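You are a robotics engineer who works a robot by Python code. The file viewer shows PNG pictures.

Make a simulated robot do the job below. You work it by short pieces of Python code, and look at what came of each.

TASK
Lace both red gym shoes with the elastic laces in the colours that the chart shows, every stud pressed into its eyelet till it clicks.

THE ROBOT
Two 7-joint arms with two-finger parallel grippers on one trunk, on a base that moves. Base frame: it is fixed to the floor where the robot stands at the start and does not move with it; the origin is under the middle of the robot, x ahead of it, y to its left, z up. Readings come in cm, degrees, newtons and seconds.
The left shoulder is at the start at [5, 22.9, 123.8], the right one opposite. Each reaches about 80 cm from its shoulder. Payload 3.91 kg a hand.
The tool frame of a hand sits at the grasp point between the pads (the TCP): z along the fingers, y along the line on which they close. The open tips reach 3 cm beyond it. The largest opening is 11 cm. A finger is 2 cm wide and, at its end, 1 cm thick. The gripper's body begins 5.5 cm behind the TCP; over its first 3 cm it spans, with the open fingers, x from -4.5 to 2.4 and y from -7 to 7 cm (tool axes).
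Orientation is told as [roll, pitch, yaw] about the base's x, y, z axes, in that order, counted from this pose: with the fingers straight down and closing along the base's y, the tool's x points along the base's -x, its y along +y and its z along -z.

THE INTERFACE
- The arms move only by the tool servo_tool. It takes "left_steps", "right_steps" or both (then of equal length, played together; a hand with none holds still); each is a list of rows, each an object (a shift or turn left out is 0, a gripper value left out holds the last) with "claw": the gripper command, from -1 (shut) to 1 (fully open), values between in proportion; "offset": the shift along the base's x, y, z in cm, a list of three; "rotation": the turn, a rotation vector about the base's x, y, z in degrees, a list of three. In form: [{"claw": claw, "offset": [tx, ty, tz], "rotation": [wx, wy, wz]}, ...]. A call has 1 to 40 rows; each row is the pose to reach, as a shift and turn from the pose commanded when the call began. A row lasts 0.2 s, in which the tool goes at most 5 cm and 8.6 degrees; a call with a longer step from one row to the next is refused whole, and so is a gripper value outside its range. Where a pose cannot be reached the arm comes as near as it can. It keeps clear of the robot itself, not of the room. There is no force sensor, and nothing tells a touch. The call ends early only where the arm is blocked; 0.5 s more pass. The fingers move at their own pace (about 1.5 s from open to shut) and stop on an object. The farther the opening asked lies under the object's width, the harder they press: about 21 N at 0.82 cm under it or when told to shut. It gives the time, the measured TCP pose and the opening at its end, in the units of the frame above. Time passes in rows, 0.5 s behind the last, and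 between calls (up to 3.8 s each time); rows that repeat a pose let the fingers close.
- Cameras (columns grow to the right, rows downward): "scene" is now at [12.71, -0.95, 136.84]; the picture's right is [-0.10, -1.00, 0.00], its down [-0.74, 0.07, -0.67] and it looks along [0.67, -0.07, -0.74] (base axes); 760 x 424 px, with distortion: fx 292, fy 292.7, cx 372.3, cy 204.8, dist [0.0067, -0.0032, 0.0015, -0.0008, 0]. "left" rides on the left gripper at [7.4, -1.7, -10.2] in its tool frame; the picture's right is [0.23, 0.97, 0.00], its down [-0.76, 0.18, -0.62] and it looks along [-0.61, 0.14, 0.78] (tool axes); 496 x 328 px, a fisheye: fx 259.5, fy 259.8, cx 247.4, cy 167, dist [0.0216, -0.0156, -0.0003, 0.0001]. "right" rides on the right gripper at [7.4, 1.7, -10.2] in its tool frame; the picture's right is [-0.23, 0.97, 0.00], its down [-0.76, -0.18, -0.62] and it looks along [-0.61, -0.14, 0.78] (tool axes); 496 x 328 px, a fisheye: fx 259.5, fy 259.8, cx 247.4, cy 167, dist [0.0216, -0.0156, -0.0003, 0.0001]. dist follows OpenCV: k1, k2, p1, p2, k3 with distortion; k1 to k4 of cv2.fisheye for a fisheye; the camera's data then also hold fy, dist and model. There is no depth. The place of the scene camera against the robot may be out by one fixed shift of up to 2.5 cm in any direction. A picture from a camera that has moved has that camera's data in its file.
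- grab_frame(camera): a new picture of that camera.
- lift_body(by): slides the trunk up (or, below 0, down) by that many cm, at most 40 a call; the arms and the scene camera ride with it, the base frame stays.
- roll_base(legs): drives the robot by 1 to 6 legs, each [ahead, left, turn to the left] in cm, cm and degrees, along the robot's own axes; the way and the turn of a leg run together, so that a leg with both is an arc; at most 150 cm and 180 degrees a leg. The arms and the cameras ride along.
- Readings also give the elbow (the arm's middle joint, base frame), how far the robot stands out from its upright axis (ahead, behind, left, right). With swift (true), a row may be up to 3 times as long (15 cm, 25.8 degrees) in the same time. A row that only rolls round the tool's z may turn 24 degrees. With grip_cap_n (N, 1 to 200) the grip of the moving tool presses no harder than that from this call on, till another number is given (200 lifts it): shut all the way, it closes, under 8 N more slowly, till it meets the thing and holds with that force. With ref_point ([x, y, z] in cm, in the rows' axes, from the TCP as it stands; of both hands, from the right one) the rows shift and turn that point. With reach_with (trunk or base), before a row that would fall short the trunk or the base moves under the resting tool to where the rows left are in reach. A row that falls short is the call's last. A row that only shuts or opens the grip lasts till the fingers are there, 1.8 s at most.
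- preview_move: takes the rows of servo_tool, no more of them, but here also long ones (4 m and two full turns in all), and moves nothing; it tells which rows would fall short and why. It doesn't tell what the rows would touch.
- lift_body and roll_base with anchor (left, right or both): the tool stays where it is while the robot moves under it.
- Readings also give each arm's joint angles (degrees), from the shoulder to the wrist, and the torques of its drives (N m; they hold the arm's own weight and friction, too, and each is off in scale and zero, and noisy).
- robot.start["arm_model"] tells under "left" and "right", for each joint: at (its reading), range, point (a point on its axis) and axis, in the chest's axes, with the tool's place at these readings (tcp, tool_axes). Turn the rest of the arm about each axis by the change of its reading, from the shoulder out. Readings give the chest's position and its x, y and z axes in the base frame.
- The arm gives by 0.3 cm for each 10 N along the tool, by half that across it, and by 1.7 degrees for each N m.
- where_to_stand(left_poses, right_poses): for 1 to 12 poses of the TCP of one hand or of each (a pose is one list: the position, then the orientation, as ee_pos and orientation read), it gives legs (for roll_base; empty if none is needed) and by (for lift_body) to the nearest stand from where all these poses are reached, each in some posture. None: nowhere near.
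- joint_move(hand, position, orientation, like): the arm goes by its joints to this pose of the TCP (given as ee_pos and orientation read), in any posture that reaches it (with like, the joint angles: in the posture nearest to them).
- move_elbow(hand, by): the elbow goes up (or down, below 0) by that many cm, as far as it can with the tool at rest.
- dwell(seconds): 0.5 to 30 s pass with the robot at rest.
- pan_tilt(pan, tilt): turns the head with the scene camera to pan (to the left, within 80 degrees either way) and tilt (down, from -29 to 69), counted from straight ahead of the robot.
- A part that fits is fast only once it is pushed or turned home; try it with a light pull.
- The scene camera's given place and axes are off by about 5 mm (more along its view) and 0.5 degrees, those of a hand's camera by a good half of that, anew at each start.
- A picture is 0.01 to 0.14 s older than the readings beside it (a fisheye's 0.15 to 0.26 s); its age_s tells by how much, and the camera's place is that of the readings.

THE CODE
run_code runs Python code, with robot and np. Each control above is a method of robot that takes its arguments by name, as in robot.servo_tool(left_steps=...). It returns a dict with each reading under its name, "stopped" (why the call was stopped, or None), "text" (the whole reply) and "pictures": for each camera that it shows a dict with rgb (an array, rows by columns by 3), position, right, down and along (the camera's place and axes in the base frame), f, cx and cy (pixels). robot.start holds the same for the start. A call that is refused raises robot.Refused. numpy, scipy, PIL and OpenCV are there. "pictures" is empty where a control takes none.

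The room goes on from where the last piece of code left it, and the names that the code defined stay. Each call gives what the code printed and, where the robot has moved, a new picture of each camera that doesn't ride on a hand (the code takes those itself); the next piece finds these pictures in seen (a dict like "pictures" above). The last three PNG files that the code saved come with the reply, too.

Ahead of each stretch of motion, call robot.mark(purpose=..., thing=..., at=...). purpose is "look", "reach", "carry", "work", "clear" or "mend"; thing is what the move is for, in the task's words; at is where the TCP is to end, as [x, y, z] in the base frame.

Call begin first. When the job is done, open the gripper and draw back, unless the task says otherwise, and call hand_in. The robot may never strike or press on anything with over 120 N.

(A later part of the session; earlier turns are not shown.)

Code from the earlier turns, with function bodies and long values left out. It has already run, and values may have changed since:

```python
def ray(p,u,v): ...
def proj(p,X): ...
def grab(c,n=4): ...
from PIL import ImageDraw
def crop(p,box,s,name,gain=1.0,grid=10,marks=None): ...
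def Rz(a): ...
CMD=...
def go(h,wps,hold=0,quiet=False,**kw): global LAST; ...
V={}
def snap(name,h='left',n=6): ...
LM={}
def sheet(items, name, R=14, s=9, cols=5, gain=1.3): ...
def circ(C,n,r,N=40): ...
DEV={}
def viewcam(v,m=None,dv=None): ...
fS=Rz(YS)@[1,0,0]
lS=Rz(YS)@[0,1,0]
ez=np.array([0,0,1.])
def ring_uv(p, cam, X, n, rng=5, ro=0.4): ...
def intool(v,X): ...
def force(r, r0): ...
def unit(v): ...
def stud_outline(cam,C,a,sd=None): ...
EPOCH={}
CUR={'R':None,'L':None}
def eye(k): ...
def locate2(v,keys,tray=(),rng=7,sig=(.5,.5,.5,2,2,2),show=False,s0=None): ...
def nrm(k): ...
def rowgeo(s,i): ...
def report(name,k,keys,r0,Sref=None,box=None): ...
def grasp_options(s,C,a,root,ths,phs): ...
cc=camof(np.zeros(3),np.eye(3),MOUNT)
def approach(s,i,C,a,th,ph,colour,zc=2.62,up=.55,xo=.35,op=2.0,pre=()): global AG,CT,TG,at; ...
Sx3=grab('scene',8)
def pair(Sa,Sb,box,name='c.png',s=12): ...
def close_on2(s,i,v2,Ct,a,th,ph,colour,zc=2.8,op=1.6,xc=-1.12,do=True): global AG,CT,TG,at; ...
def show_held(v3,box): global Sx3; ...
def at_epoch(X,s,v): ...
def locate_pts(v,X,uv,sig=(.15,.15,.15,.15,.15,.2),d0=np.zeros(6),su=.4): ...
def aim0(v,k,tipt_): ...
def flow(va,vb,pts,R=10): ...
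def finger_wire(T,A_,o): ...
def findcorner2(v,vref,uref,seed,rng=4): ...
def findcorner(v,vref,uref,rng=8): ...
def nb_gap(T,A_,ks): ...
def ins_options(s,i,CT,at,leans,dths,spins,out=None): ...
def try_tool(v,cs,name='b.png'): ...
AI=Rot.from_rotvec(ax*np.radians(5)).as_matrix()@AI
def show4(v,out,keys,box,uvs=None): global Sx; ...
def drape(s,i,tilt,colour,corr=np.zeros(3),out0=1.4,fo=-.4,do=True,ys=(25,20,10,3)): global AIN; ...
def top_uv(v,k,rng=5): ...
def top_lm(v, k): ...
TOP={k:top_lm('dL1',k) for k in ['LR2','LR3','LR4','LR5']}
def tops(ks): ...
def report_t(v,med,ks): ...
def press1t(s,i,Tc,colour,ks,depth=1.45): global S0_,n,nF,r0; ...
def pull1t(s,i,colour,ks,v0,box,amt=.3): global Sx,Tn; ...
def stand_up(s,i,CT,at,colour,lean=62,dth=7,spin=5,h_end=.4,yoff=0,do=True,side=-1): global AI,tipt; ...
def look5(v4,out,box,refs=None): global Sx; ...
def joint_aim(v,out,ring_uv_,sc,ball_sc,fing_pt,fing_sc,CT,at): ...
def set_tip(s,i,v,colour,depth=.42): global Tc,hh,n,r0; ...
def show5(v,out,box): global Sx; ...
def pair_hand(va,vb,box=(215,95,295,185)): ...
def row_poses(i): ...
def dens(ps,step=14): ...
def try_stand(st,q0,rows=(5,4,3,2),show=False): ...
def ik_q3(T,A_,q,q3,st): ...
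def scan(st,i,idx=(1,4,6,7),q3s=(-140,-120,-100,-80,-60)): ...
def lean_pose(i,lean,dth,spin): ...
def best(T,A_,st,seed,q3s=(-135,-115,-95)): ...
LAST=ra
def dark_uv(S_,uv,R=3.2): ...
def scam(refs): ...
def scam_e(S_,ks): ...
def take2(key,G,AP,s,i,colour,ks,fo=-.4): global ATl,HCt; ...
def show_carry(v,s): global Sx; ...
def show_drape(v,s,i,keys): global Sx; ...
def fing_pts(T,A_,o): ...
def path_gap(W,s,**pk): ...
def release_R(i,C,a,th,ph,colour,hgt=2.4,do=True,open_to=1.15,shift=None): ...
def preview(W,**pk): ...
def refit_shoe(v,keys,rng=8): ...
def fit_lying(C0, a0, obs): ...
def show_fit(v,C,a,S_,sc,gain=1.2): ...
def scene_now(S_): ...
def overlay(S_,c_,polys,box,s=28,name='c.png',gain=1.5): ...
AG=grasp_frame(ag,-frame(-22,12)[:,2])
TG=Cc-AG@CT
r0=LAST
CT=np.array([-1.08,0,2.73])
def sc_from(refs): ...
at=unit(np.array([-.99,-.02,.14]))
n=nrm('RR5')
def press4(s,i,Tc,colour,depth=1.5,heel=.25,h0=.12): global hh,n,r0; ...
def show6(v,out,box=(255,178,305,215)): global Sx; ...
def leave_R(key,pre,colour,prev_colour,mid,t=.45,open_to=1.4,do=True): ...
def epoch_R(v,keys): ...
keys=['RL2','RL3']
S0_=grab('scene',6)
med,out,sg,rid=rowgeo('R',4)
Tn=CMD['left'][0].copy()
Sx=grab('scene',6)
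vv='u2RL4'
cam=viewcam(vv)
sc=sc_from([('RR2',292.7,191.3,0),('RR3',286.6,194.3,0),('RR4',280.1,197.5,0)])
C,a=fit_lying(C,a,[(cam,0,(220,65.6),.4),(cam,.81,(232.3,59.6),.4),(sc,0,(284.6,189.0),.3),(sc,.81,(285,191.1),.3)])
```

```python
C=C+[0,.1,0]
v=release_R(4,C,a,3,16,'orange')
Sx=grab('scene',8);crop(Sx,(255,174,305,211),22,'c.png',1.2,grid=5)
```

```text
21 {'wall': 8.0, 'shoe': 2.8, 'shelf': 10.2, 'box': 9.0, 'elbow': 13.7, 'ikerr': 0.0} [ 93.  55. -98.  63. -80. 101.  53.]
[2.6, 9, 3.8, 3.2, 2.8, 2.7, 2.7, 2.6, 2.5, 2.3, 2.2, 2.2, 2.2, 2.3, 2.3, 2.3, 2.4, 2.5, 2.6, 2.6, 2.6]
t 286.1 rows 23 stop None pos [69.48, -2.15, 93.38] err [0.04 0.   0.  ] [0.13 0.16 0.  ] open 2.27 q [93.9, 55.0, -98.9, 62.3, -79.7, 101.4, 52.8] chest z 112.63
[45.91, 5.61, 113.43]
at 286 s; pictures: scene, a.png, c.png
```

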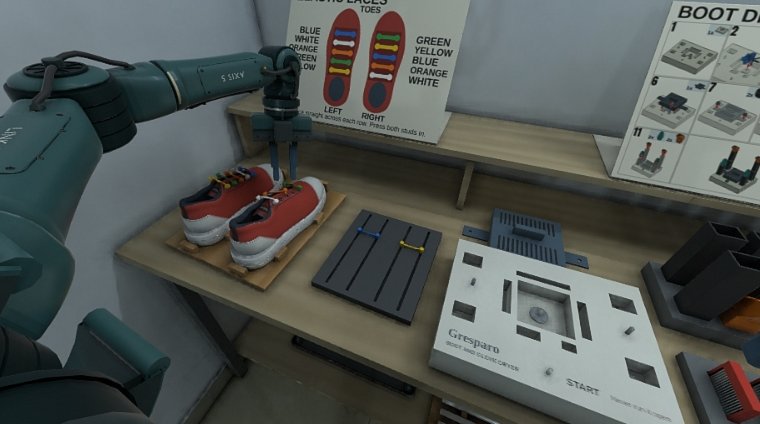

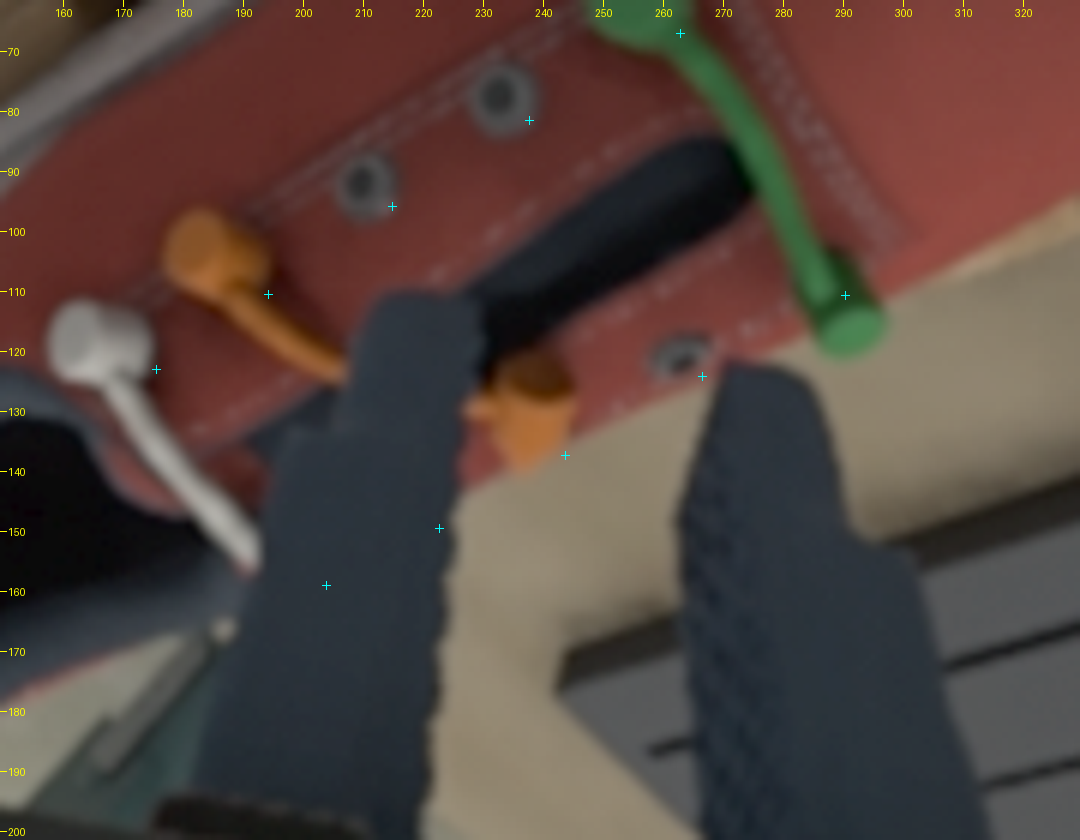

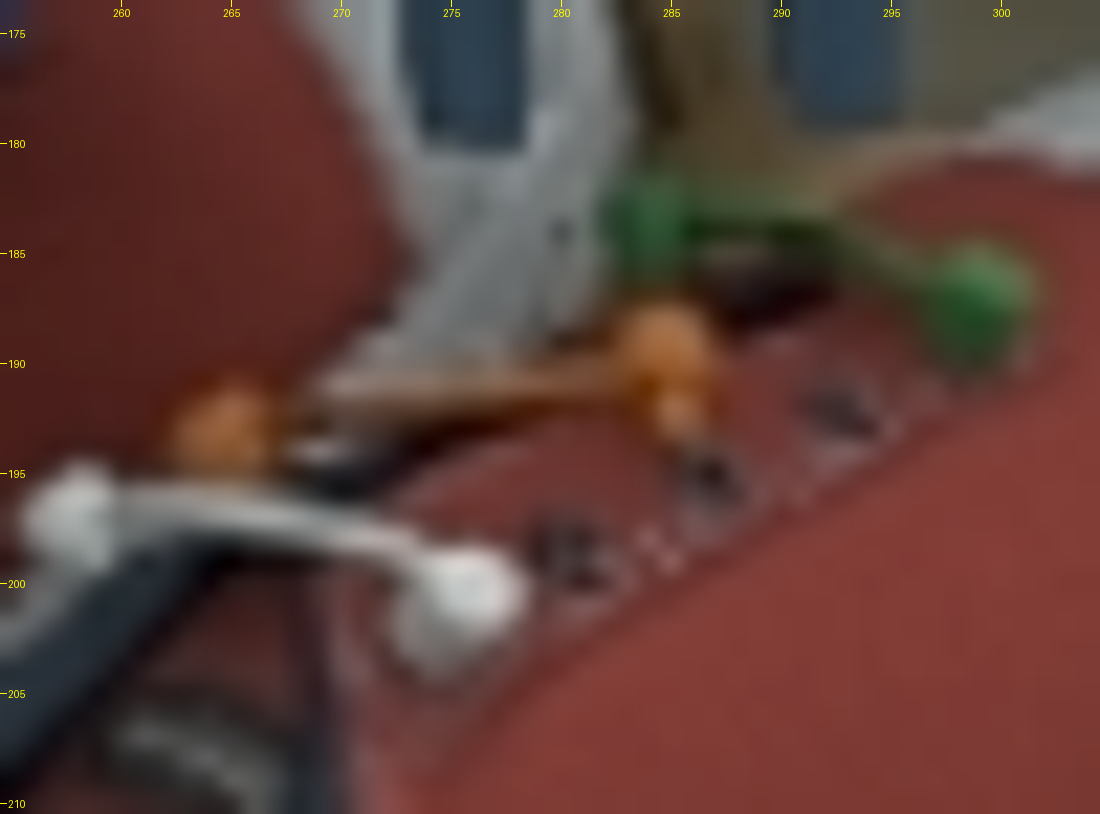

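```python
refit_shoe(v,['RR2','RL2','RL3'])
cam=viewcam(v);sc=sc_from([('RR2',292.8,192.2,0),('RR3',286.8,195.3,0),('RR4',280.4,198.7,0)])
C,a=fit_lying(C+[0,.2,0],a,[(cam,-.4,(238.8,124.2),.4),(cam,0,(238.2,128.9),.5),(cam,.81,(237,137.4),.5),(sc,0,(284.8,189.8),.3),(sc,.81,(285.3,192.2),.3)])
show_fit(v,C,a,Sx,sc);med,out,sg,rid=rowgeo('R',4);print('toe',(C-rid)@fS,'lat',(C-rid)@lS,'a in shoe',a@fS,a@lS)
grasp_options('R',C,a,lS+ez*.1-fS*.7,(6,0,-6),(12,16,20))
crop(V[v],(150,50,310,160),6,'b.png',1.5,marks=proj(cam,[eye('R'+c_+'%d'%j) for j in range(1,6) for c_ in'LR']))
```

```text
R15 [-0.2   0.18 -0.01  0.14  0.   -0.07] [ 0.05 -0.03  0.1  -0.02 -0.01  0.  ] read [0.04 0.   0.  ]
scene shift [ 0.85 -0.98]
C [66.84 -2.75 88.7 ] a [-0.78 -0.62  0.03] elev 2 over surf [0.38] res [ 0.1  0.3 -0.1 -0.3 -0.2 -0.2 -0.   0.5  0.4 -0.6]
toe 2.536231819631512 lat -0.9357613231190797 a in shoe -0.6732167709972029 -0.7386918661670234
th 6 ph 12 gamma 79 zc 2.95 root roll 0 yaw 220 wall 20.1 shelf 12.6
th 6 ph 16 gamma 77 zc 2.90 root roll -3 yaw 221 wall 20.1 shelf 11.7
th 6 ph 20 gamma 74 zc 2.95 root roll -6 yaw 222 wall 20.1 shelf 10.7
th 0 ph 12 gamma 84 zc 2.85 root roll -4 yaw 220 wall 21.7 shelf 12.6
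th 0 ph 16 gamma 81 zc 2.80 root roll -7 yaw 220 wall 21.7 shelf 11.7
th 0 ph 20 gamma 79 zc 2.90 root roll -10 yaw 222 wall 21.7 shelf 10.7
th -6 ph 12 gamma 88 zc 2.80 root roll -8 yaw 219 wall 23.0 shelf 12.6
th -6 ph 16 gamma 86 zc 2.75 root roll -11 yaw 220 wall 23.0 shelf 11.7
th -6 ph 20 gamma 83 zc 2.80 root roll -14 yaw 221 wall 23.0 shelf 10.8
at 286 s; pictures: a.png, b.png
```

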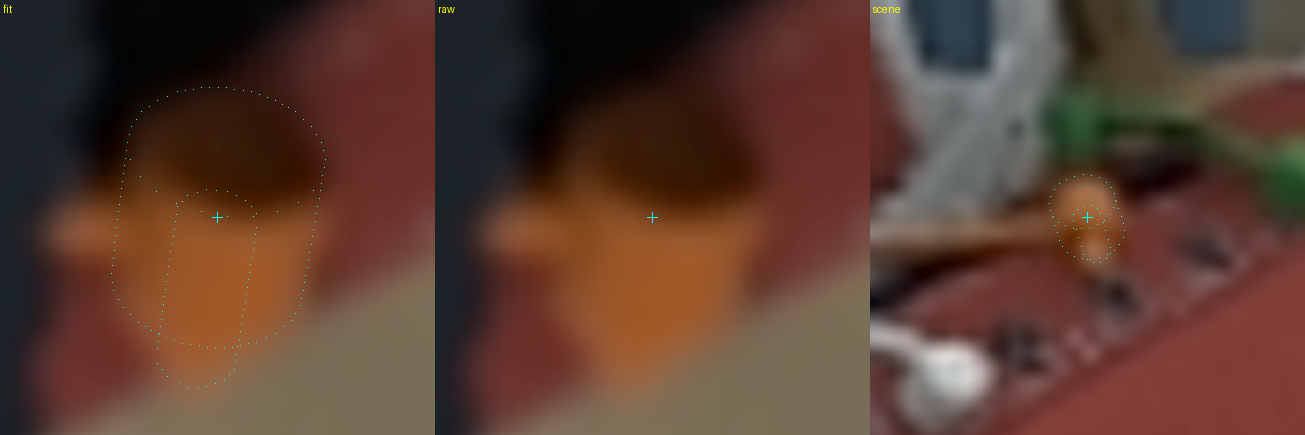

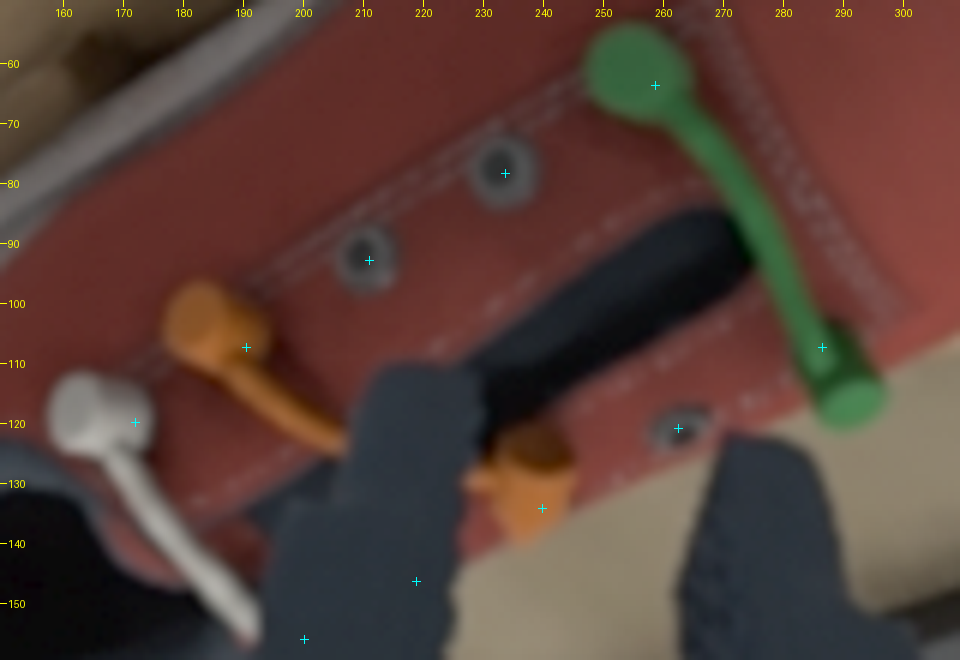

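```python
ag=Rz(-3)@a
v2=approach('R',4,C,ag,2,16,'orange',zc=2.8,up=.45,xo=.3,op=1.7)
locate2(v2,['RL2','RL3'],rng=5,sig=(.15,.15,.15,.15,.15,.2),show=True)
cam2=viewcam(v2)
crop(V[v2],(170,60,320,175),7,'b.png',1.5,grid=10,marks=proj(cam2,[eye('R'+c_+'%d'%j) for j in range(1,6) for c_ in'LR']))
sheet([(V[v2],'fit',proj(cam2,C)[0],stud_outline(cam2,C,a)),(V[v2],'raw',proj(cam2,C)[0],[])],'a.png',R=16,s=15,cols=2,gain=1.7)
Sx2=grab('scene',8);sc=sc_from([('RR2',292.8,192.2,0),('RR3',286.8,195.3,0),('RR4',280.4,198.7,0)])
Tt=V[v2]['cmd'][0]+DEV[v2][:3]
overlay(Sx2,sc,[proj(sc,L) for L in finger_wire(Tt,AG,.85)]+stud_outline(sc,C,a)+[proj(sc,circ(eye(k),nrm(k),.4)) for k in['RR2','RR3','RR4']],(265,174,305,206))
print(intool(v2,C),proj(cam2,C))
```

```text
tip gap at grasp (open) 0.04 at [-0.98 -0.    0.19]
2 {'wall': 21.2, 'shoe': 8.4, 'shelf': 10.8, 'box': 9.0, 'elbow': 18.5, 'ikerr': 0.0} [  92.   56. -100.   65.  -81.   98.   57.]
t 287.0 rows 4 stop None pos [68.97, -1.85, 91.37] err [ 0.12  0.08 -0.14] [-0.35  0.23  0.27] open 1.76 q [91.9, 55.9, -99.4, 63.9, -80.3, 99.0, 56.0] chest z 112.63
gR4 [-0.   -0.03 -0.04  0.    0.01  0.06] res 0.9
scene shift [ 0.85 -0.98]
[-1.42 -0.03  3.21] [[240.15 148.16]]
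at 287 s; pictures: scene, b.png, a.png, c.png
```

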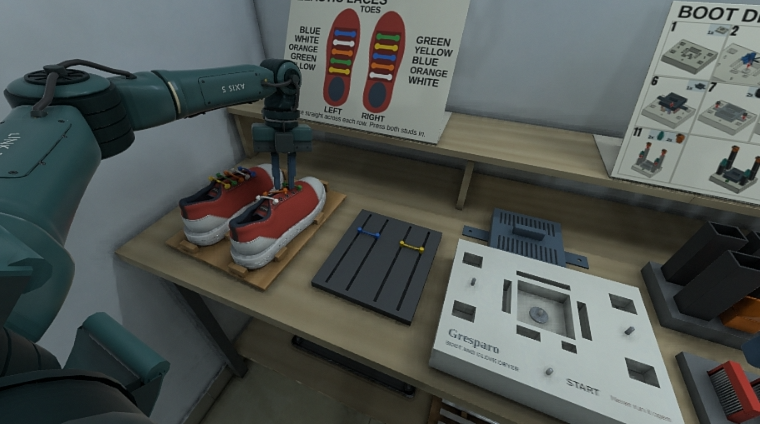

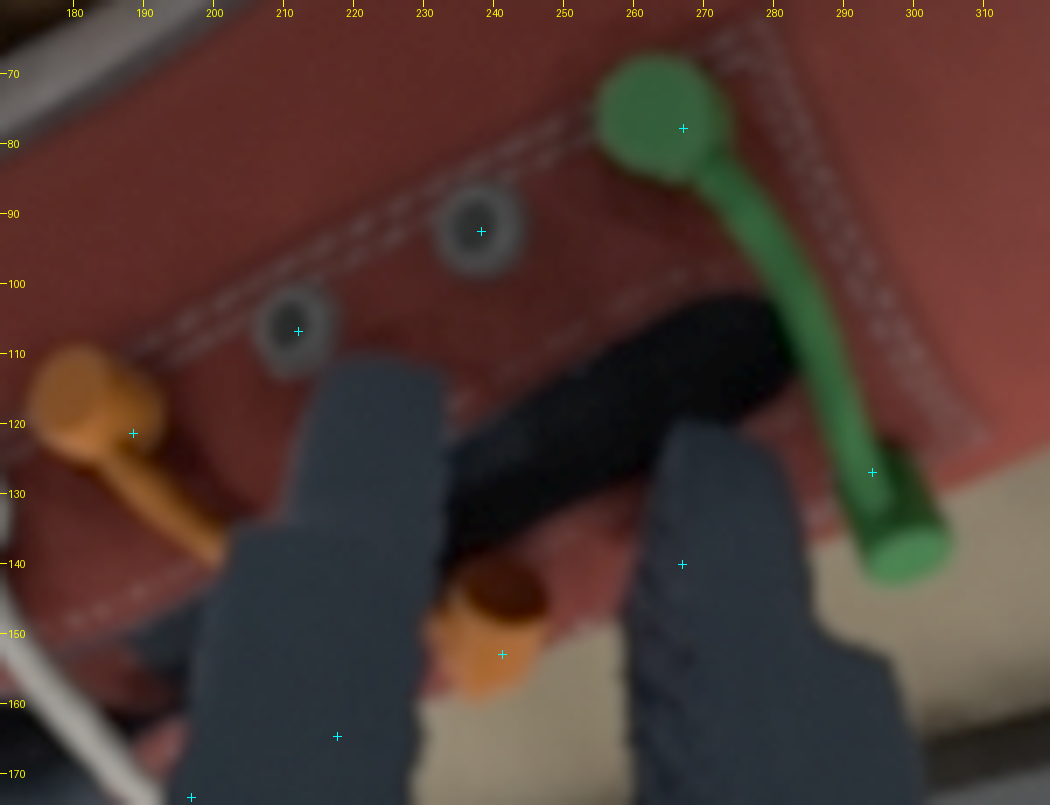

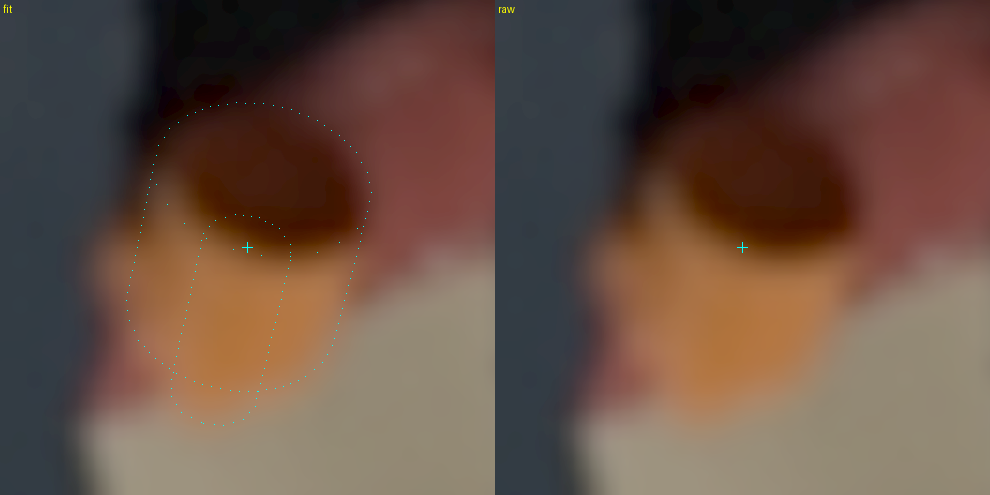

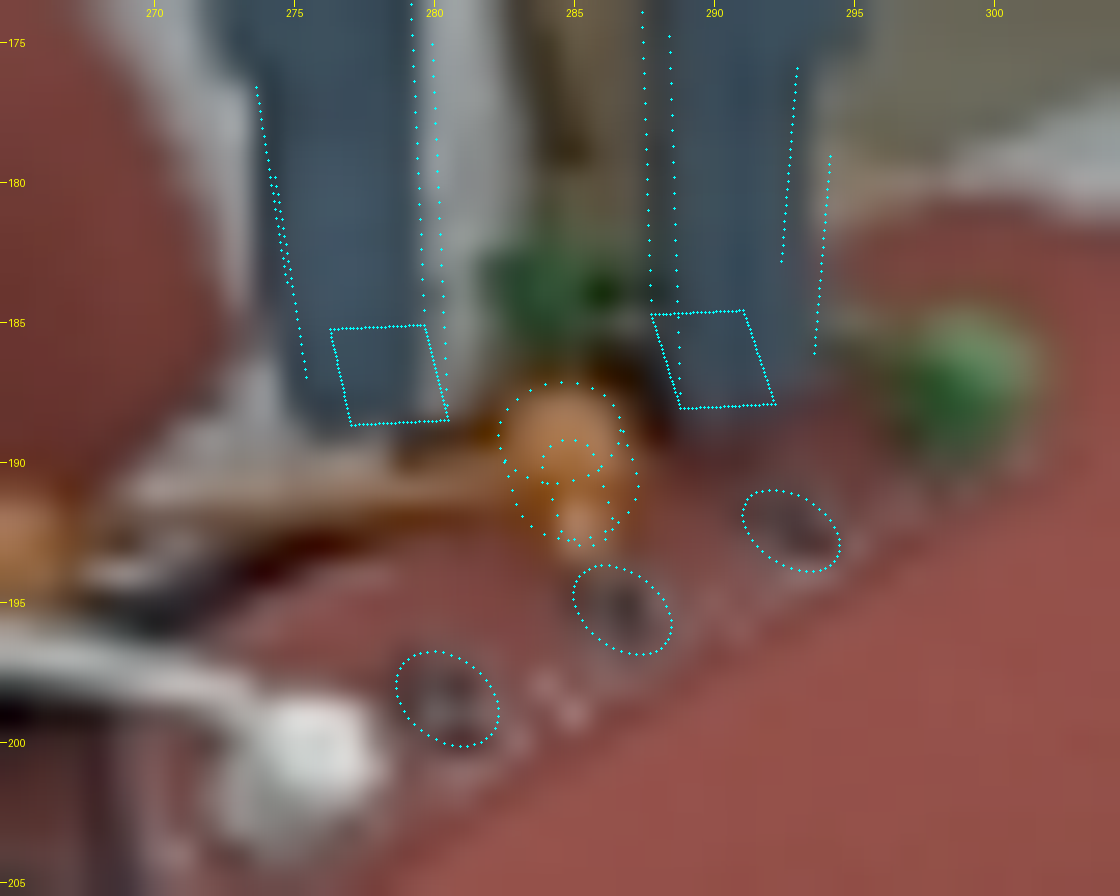

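```python
def close3(s,i,v2,Ct,a,th,ph,colour,zc=2.8,op=1.4,xc=-1.03,tag=''):
    global r0
    close_on2(s,i,v2,Ct,a,th,ph,colour,zc=zc,op=op,xc=xc,do=False)
    robot.mark(purpose='reach',thing=colour+' lace, loose stud',at=TG.tolist());r0=LAST
    go('left',[(TG+AG[:,0]*.2-AG[:,2]*.1,AG,op+.1),(TG,AG,op),(TG,AG,op),(TG,AG,0)],hold=0,grip_cap_n=7)
    if LAST['left_opening']>.6: go('left',[(TG,AG,0)],grip_cap_n=200)
    print('force',force(LAST,r0))
    v='c'+s+str(i)+tag;snap(v);EPOCH[v]=dict(CUR);return v
v3=close3('R',4,v2,[-1.39,-.04,3.13],ag,2,16,'orange',zc=2.8)
show_held(v3,(265,174,303,206))
```

```text
tip gap 0.12 [-1.  -0.8  3. ] tip gap 0.12 [-1.  -1.2  3. ] at [-0.98 -0.    0.19] gamma 79 turn 0.0
t 288.6 rows 4 stop None pos [68.51, -2.24, 91.27] err [ 0.05 -0.14 -0.01] [-0.35  0.23  0.17] open 0.8 q [91.9, 56.4, -99.3, 65.6, -80.3, 98.8, 57.1] chest z 112.63
t 288.9 rows 1 stop None pos [68.51, -2.24, 91.27] err [ 0.05 -0.14 -0.01] [-0.35  0.23  0.17] open 0.8 q [91.9, 56.4, -99.3, 65.6, -80.3, 98.8, 57.1] chest z 112.63
force [-0.16  0.27  0.63]
at 289 s; pictures: scene, c.png, a.png
```

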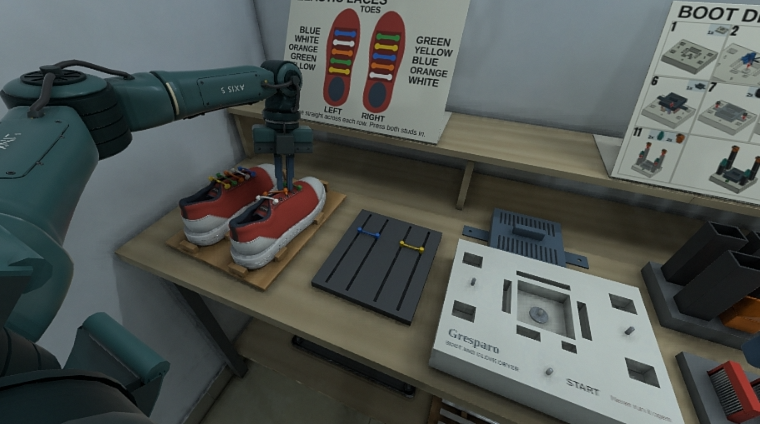

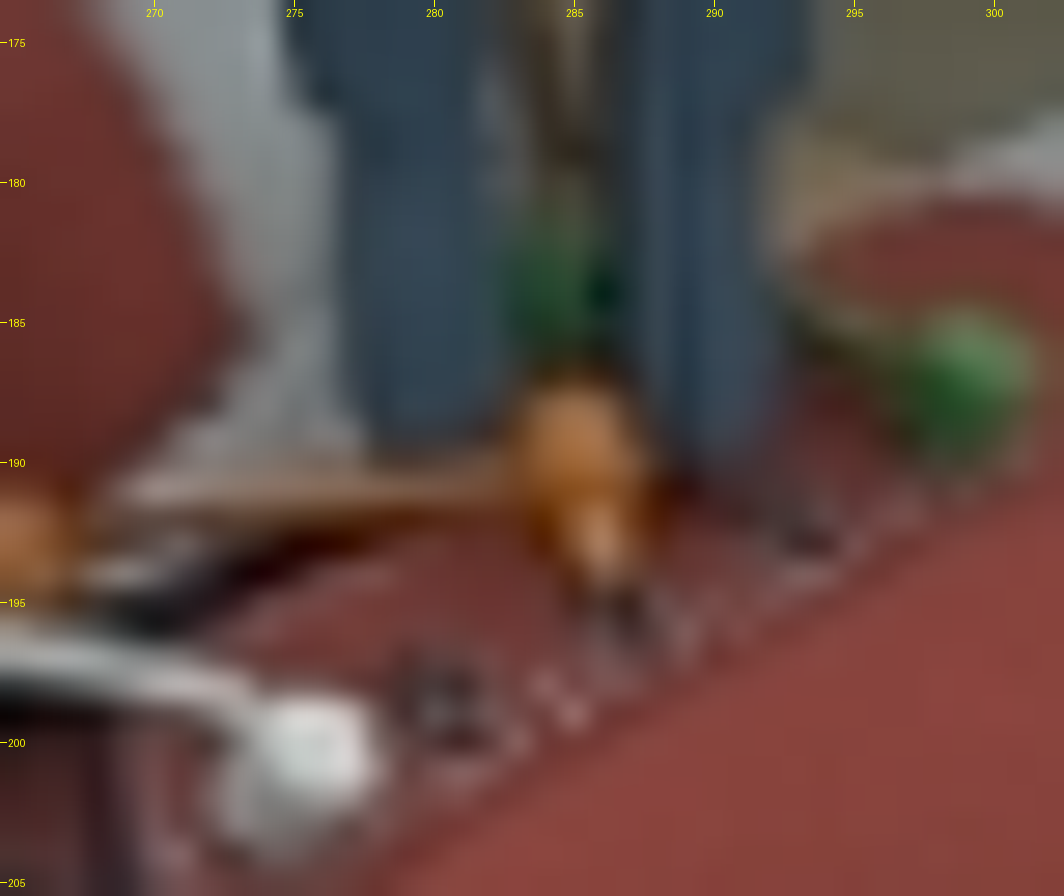

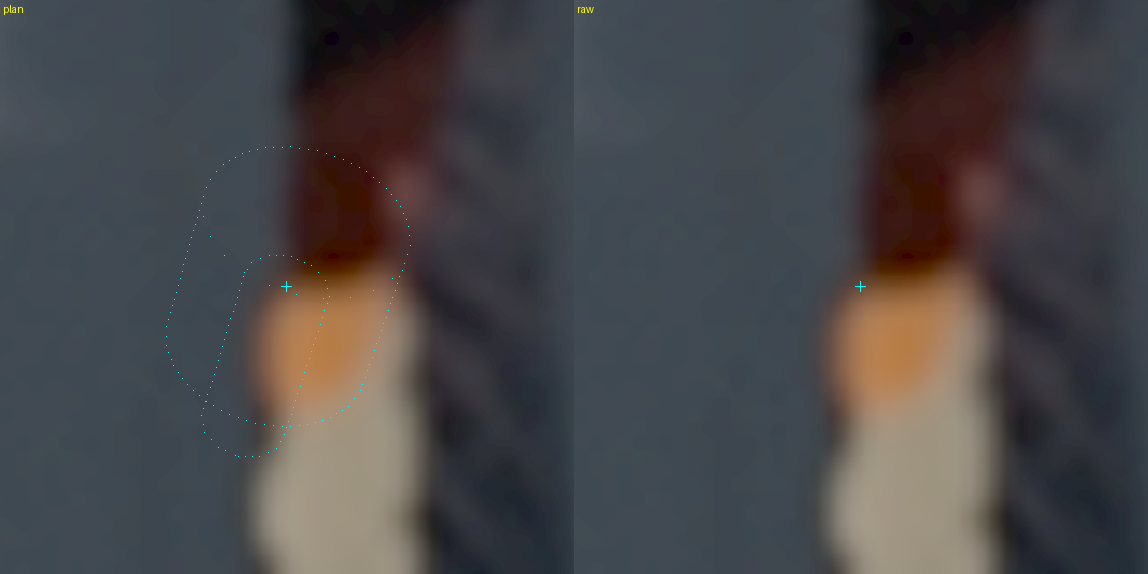

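```python
locate2(v3,['RL2','RL3'],rng=5,sig=(.15,.15,.15,.15,.15,.2),show=True,s0=np.array([.03,-.1,-.08,0,0,0]));cam3=viewcam(v3)
C3,a3=fit_lying(C,a,[(cam3,0,proj(cc,CT)[0]+[-.7,-1.1],.4),(cam3,-.4,proj(cc,CT-at*.4)[0]+[-.7,-1.1],.5),(sc,0,(285.1,190.2),.3),(sc,.81,(285.9,192.8),.3)])
print(intool(v3,C3),AG.T@a3)
Tt=V[v3]['cmd'][0]+DEV[v3][:3]
overlay(Sx3,sc,[proj(sc,L) for L in finger_wire(Tt,AG,.42)]+stud_outline(sc,C3,a3)+[proj(sc,circ(eye(k),nrm(k),.4)) for k in['RR2','RR3','RR4']],(265,174,305,206))
CT=np.array([-1.05,0,2.9]);at=unit(np.array([-.98,.01,.21]))
ins_options('R',4,CT,at,(60,64,68),(0,4),(14,26))
for lean,dth,spin in[(64,3,26),(62,3,20)]: stand_up('R',4,CT,at,'orange',lean,dth,spin,h_end=.4,do=False)
```

```text
cR4 [-0.02 -0.14  0.01 -0.01  0.    0.03] res 0.4
C [66.77 -2.84 88.67] a [-0.78 -0.63 -0.04] elev -2 over surf [0.36] res [ 0.7 -0.2 -0.5  0.4 -0.2  0.6 -0.5 -0.5]
[-1.07 -0.02  2.98] [-0.97  0.07  0.25]
lean 60 dth 0 spin 14 off 18 wall 28.1 shoe 1.9 tip 0.64 neighbour 0.53
lean 60 dth 0 spin 26 off 18 wall 27.3 shoe 2.4 tip 0.65 neighbour 0.45
lean 60 dth 4 spin 14 off 18 wall 27.5 shoe 2.0 tip 0.57 neighbour 0.53
lean 60 dth 4 spin 26 off 17 wall 26.5 shoe 2.4 tip 0.59 neighbour 0.46
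lean 64 dth 0 spin 14 off 14 wall 27.7 shoe 1.1 tip 0.65 neighbour 0.42
lean 64 dth 0 spin 26 off 14 wall 26.6 shoe 1.9 tip 0.66 neighbour 0.35
lean 64 dth 4 spin 14 off 14 wall 27.2 shoe 1.2 tip 0.58 neighbour 0.43
lean 64 dth 4 spin 26 off 13 wall 25.8 shoe 1.8 tip 0.60 neighbour 0.37
lean 68 dth 0 spin 14 off 10 wall 27.3 shoe 0.4 tip 0.66 neighbour 0.32
lean 68 dth 0 spin 26 off 10 wall 25.9 shoe 1.4 tip 0.67 neighbour 0.26
lean 68 dth 4 spin 14 off 10 wall 26.8 shoe 0.5 tip 0.59 neighbour 0.33
lean 68 dth 4 spin 26 off 9 wall 25.1 shoe 1.3 tip 0.61 neighbour 0.27
off axis 13 head to head [4.2, 4.4, 4.7, 4.9, 5.0, 5.1, 5.1] tip gap 0.5 neighbour 1.28
16 {'wall': 21.6, 'shoe': 2.6, 'shelf': 11.3, 'box': 9.0, 'elbow': 10.5, 'ikerr': 0.0} [  91.   95. -105.  125. -125.   44.    2.]
off axis 15 head to head [4.2, 4.4, 4.7, 4.9, 5.0, 5.1] tip gap 0.5 neighbour 1.37
15 {'wall': 21.6, 'shoe': 2.7, 'shelf': 11.3, 'box': 9.0, 'elbow': 10.5, 'ikerr': 0.0} [  92.   94. -107.  127. -137.   48.   15.]
at 289 s; pictures: c.png
```

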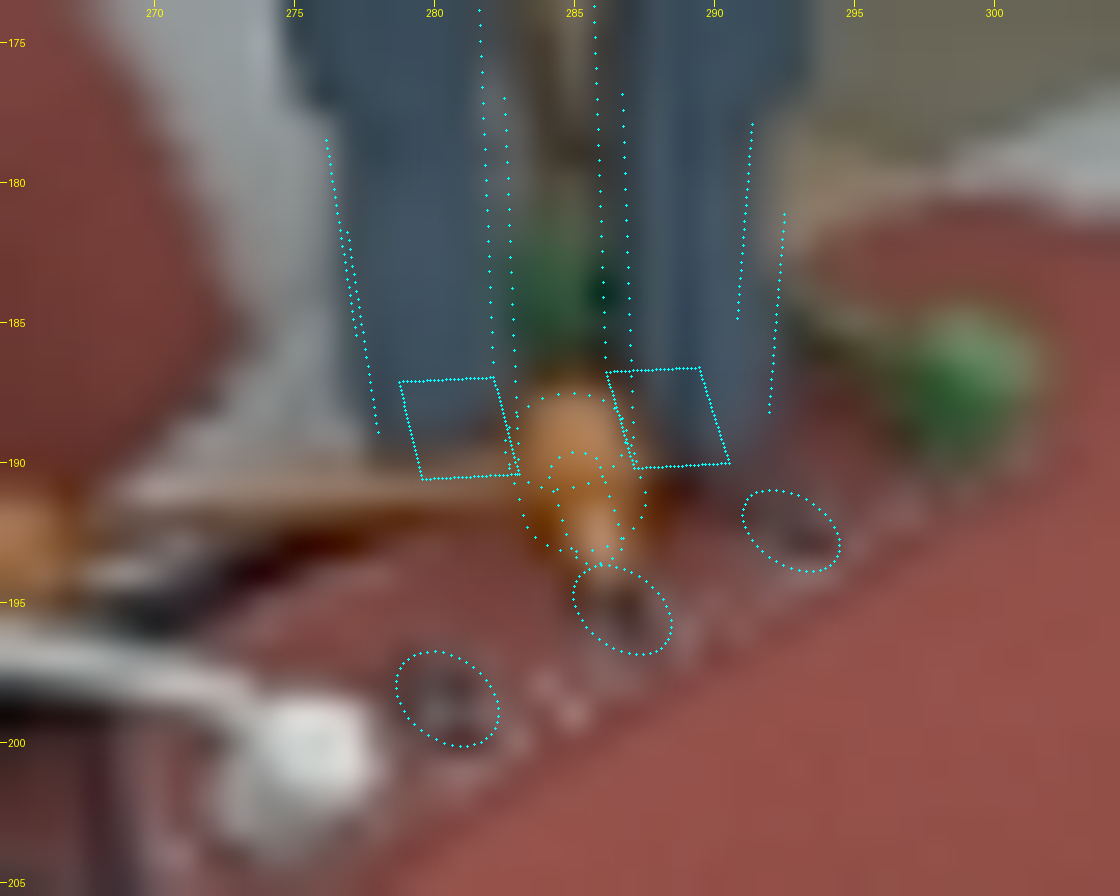

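```python
CT=np.array([-1.05,0,2.94]);at=unit(np.array([-.975,.03,.22]))
v4=stand_up('R',4,CT,at,'orange',65,3,22,h_end=.4)
look5(v4,'RR4',(258,174,306,209))
```

```text
off axis 12 head to head [4.2, 4.4, 4.7, 4.9, 5.0, 5.1] tip gap 0.5 neighbour 1.28
15 {'wall': 21.6, 'shoe': 2.3, 'shelf': 11.3, 'box': 9.0, 'elbow': 10.4, 'ikerr': 0.0} [  91.   96. -106.  127. -134.   43.   10.]
t 292.4 rows 17 stop None pos [62.85, -4.62, 92.34] err [ 0.02 -0.05  0.17] [ 0.08  0.12 -0.16] open 0.82 q [87.1, 96.0, -101.9, 126.7, -132.8, 43.2, 9.4] chest z 112.63
elbow gap 10.8004 [26.8, 16.23, 112.19]
at 292 s; pictures: scene, c.png, a.png, b.png
```

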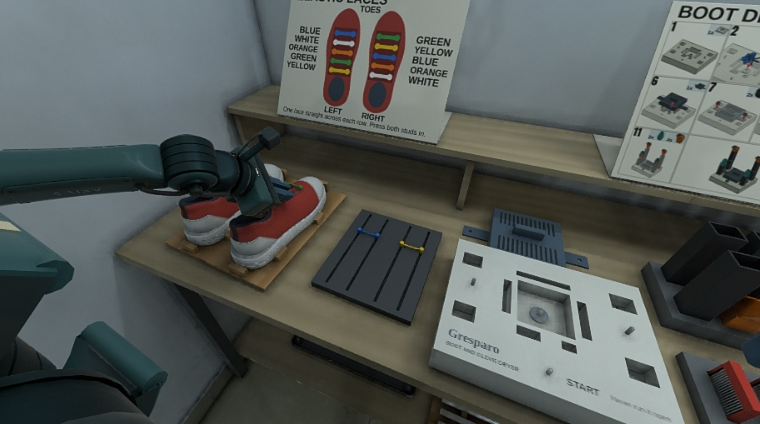

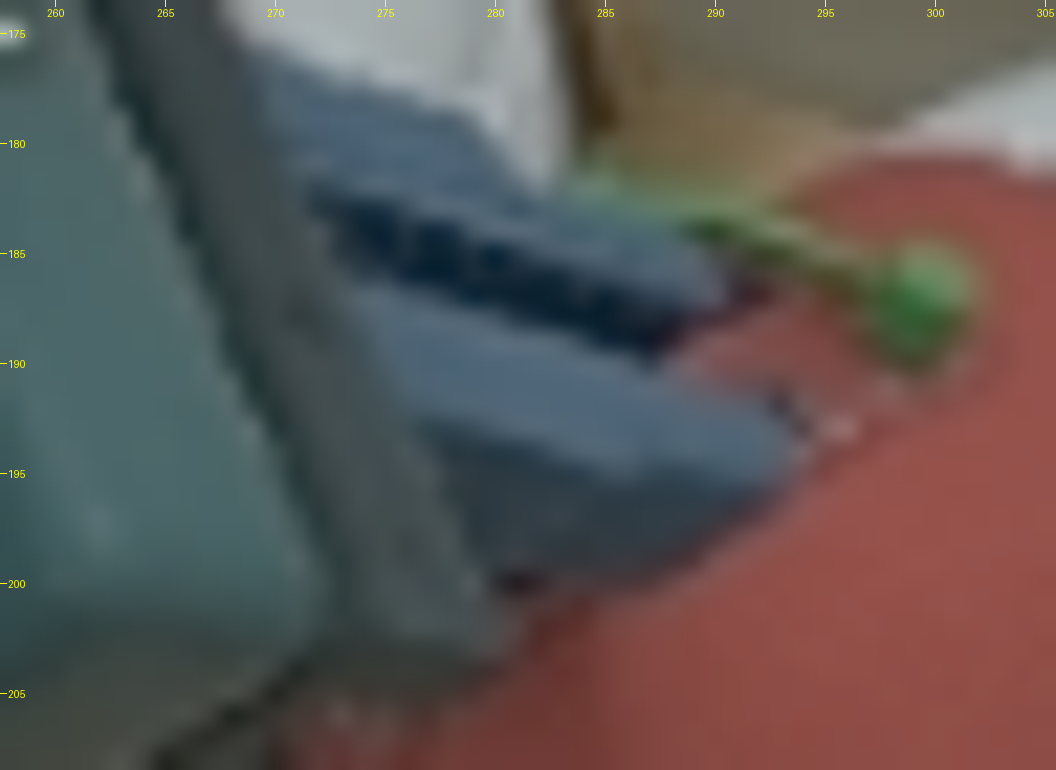

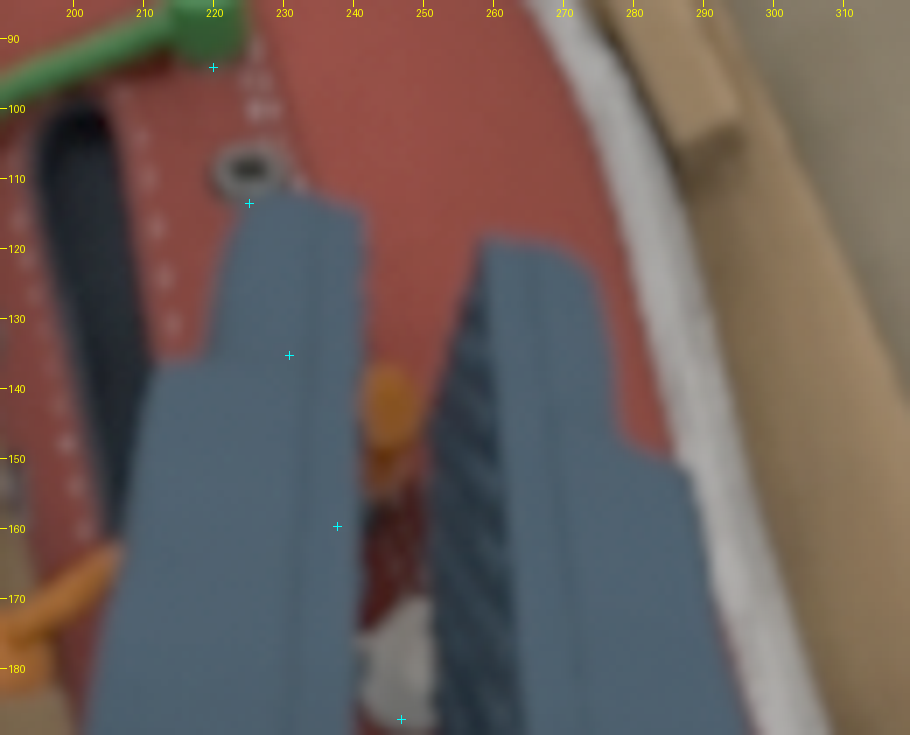

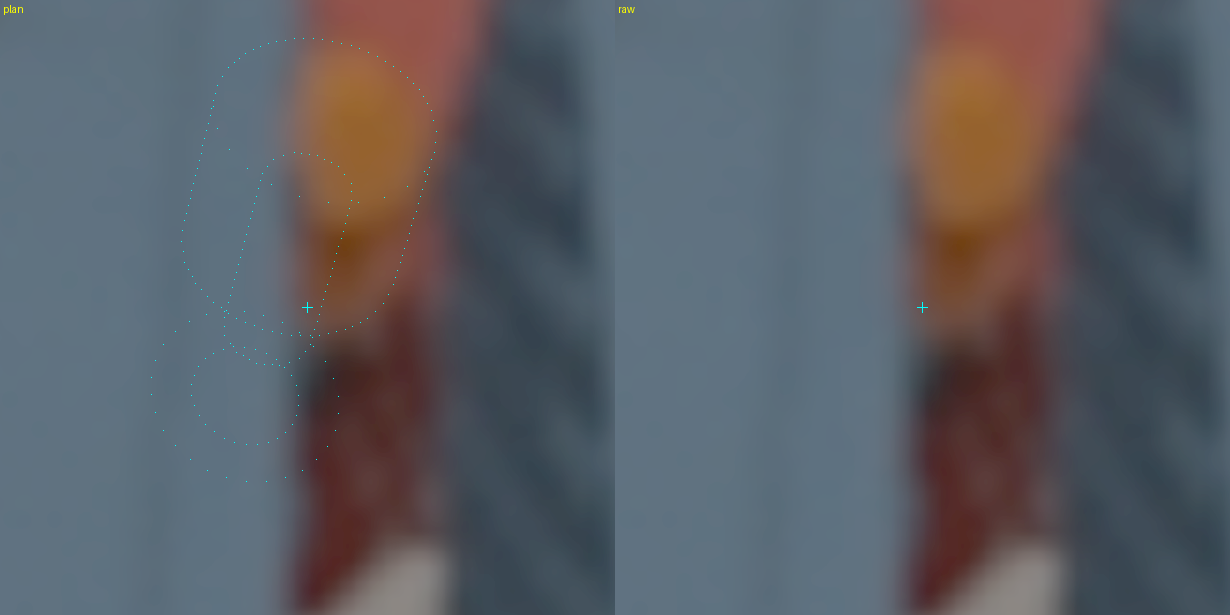

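```python
def draw_on(p,box,s,polys,name='a.png',gain=1.7):
    im=crop(p,box,s,name,gain,grid=10);d=ImageDraw.Draw(im)
    for P in polys:
        for u,w in P: d.point(((u-box[0]+.5)*s,(w-box[1]+.5)*s),fill='cyan')
    im.save(name);return im
# top of the seated green head, as seen in the last insertion picture, is a fixed mark
uvg,_=top_uv('iR5','RR1',rng=4);o_,d_=ray(viewcam('iR5'),*uvg);Xg=at_epoch(LM['RR1'],'R','iR5')+nrm('RR1')*.87;TOP['RR1']=o_+d_*((Xg-o_)@nrm('RR1')/(d_@nrm('RR1')))-Xg;print(TOP['RR1'])
u1,c1=top_uv(v4,'RR1',rng=7);u2=ring_uv(V[v4],viewcam(v4),eye('RR2'),nrm('RR2'),rng=6)[0];print(u1,c1,u2)
locate_pts(v4,tops(['RR1'])+[eye('RR2'),eye('RR4')],[u1,(225.1,109.5),(238.2,155.6)],d0=np.array([.01,-.03,.1,0,0,0]),su=.5,sig=(.2,.2,.2,.15,.15,.2))
cam=viewcam(v4);sc=sc_from([('RR1',299.1,187.2,.5)])
print(proj(sc_from([('RR2',292.8,192.2,0),('RR3',286.8,195.3,0),('RR4',280.4,198.7,0)]),eye('RR1')+nrm('RR1')*.5))
Tt=V[v4]['cmd'][0]+DEV[v4][:3]
overlay(Sx,sc,[proj(sc,L) for L in finger_wire(Tt,AI,.41)]+[proj(sc,circ(eye(k),nrm(k),.4)) for k in['RR2']]+stud_outline(sc,eye('RR1')+nrm('RR1')*.47,-nrm('RR1')),(268,174,308,206))
CT=np.array([-1.08,0,2.94]);at=unit(np.array([-.91,0,.41]))
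draw_on(V[v4],(180,70,270,195),8,[proj(cam,circ(eye('RR%d'%j),nrm('RR%d'%j),r_,30)) for j in(2,4) for r_ in(.2,.42)]+sum([stud_outline(cam,eye(k)+nrm(k)*.47,-nrm(k)) for k in['RL4','RR1','RR5']],[])+stud_outline(cc,CT,at))
sheet([(V[v4],'plan',proj(cc,CT)[0]+[0,5],stud_outline(cc,CT,at)+[proj(cam,circ(eye('RR4'),nrm('RR4'),r_,30)) for r_ in (.24,.42)]),(V[v4],'raw',proj(cc,CT)[0]+[0,5],[])],'b.png',R=17,s=15,cols=2,gain=1.9)
Tc=aim0(v4,'RR4',CT+at*1.0)
```

```text
[ 0.15 -0.01 -0.03]
[218.77  81.91] [219.67  86.21] [225.16 109.22]
iR4 [-0.22  0.13  0.07  0.    0.03 -0.07] [ 0.6 -0.8  0.2  0.9 -0.7  0.1]
scene shift [ 0.56 -1.88]
scene shift [ 0.85 -0.98]
[[299.39 188.1 ]]
RR4 eyelet in tool [-2.25 -0.    3.54] tip above 0.31 sideways [0.03 0.01 0.06]
at 292 s; pictures: c.png, a.png, b.png
```

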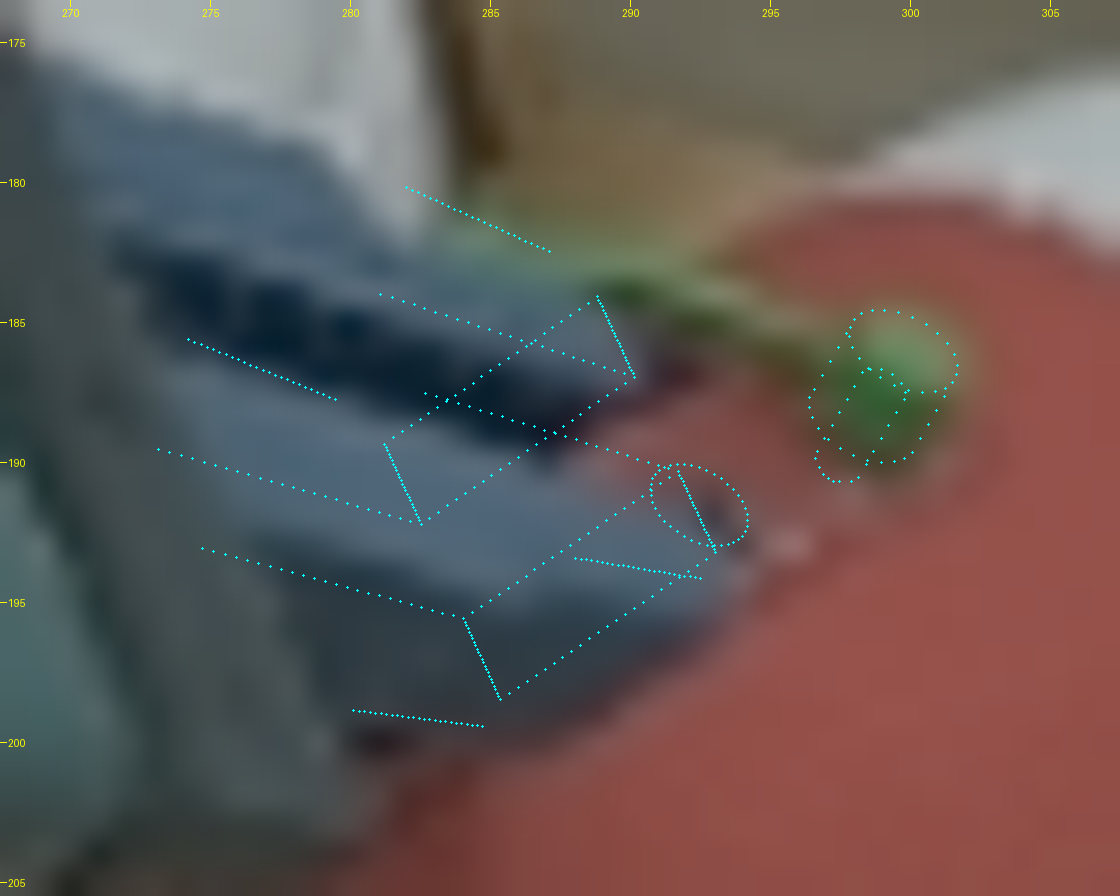

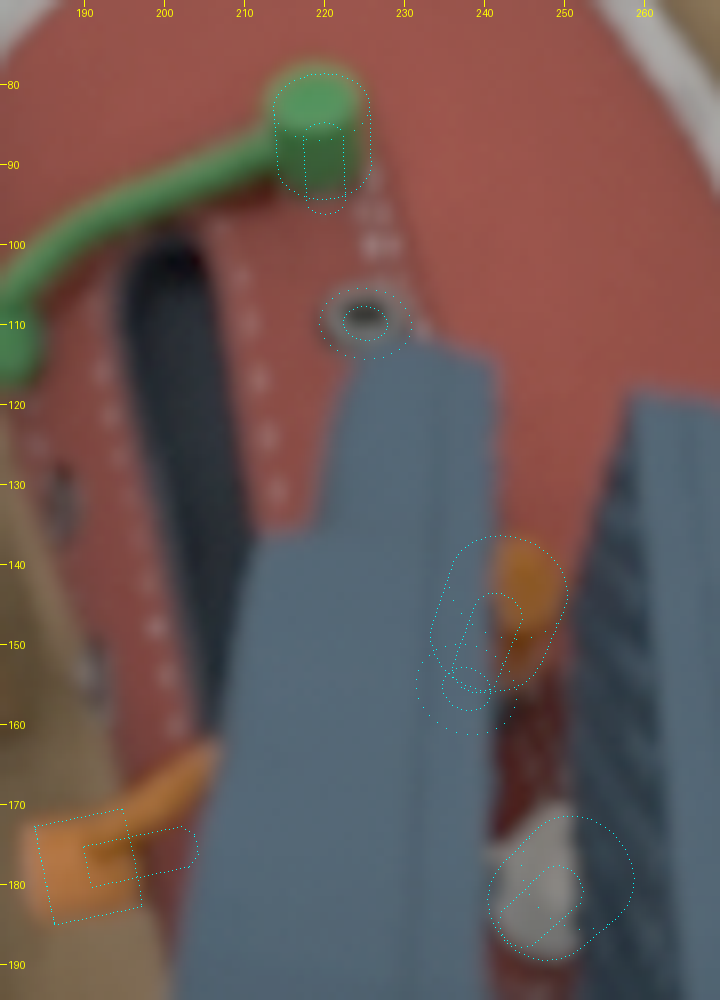

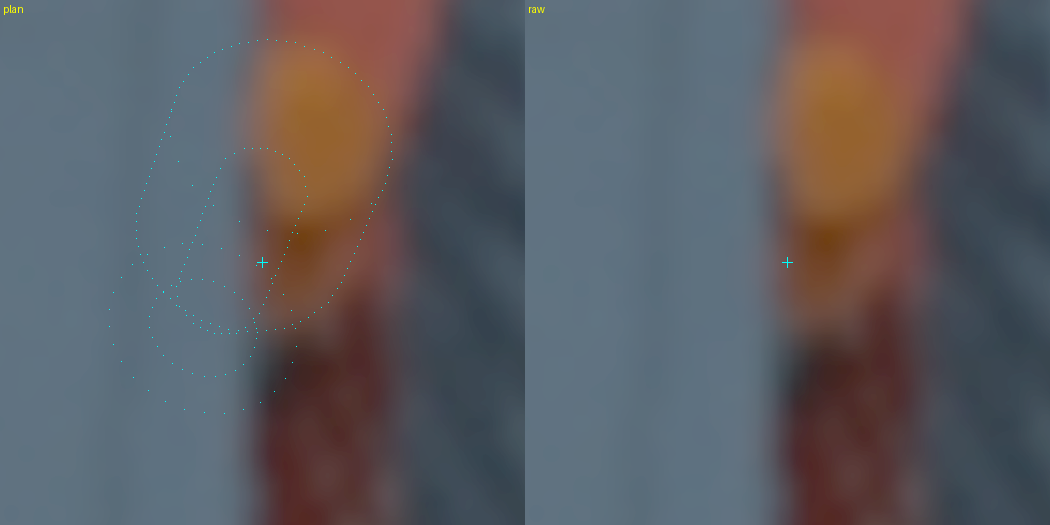

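```python
CT=np.array([-1.08,-.02,2.94]);at=unit(np.array([-.92,-.03,.39]));n=nrm('RR4')
Tc=aim0(v4,'RR4',CT+at*.81-AI.T@n*.19)
r=press4('R',4,Tc,'orange',depth=1.45,heel=.08);show6('pRR4','RR4',(260,174,310,211))
```

```text
RR4 eyelet in tool [-2.25 -0.    3.54] tip above 0.31 sideways [0.03 0.07 0.08]
t 293.9 rows 7 stop None pos [62.79, -4.01, 91.49] err [ 0.09 -0.55  0.68] [-0.34 -0.58 -0.69] open 0.82 q [85.8, 96.8, -102.9, 125.5, -134.4, 39.7, 9.4] chest z 112.58
F axial 9.0 heelward -0.2 side 0.4 open 0.82 travel -1.01 heelward -0.10 side 0.03
at 294 s; pictures: scene, c.png, a.png
```

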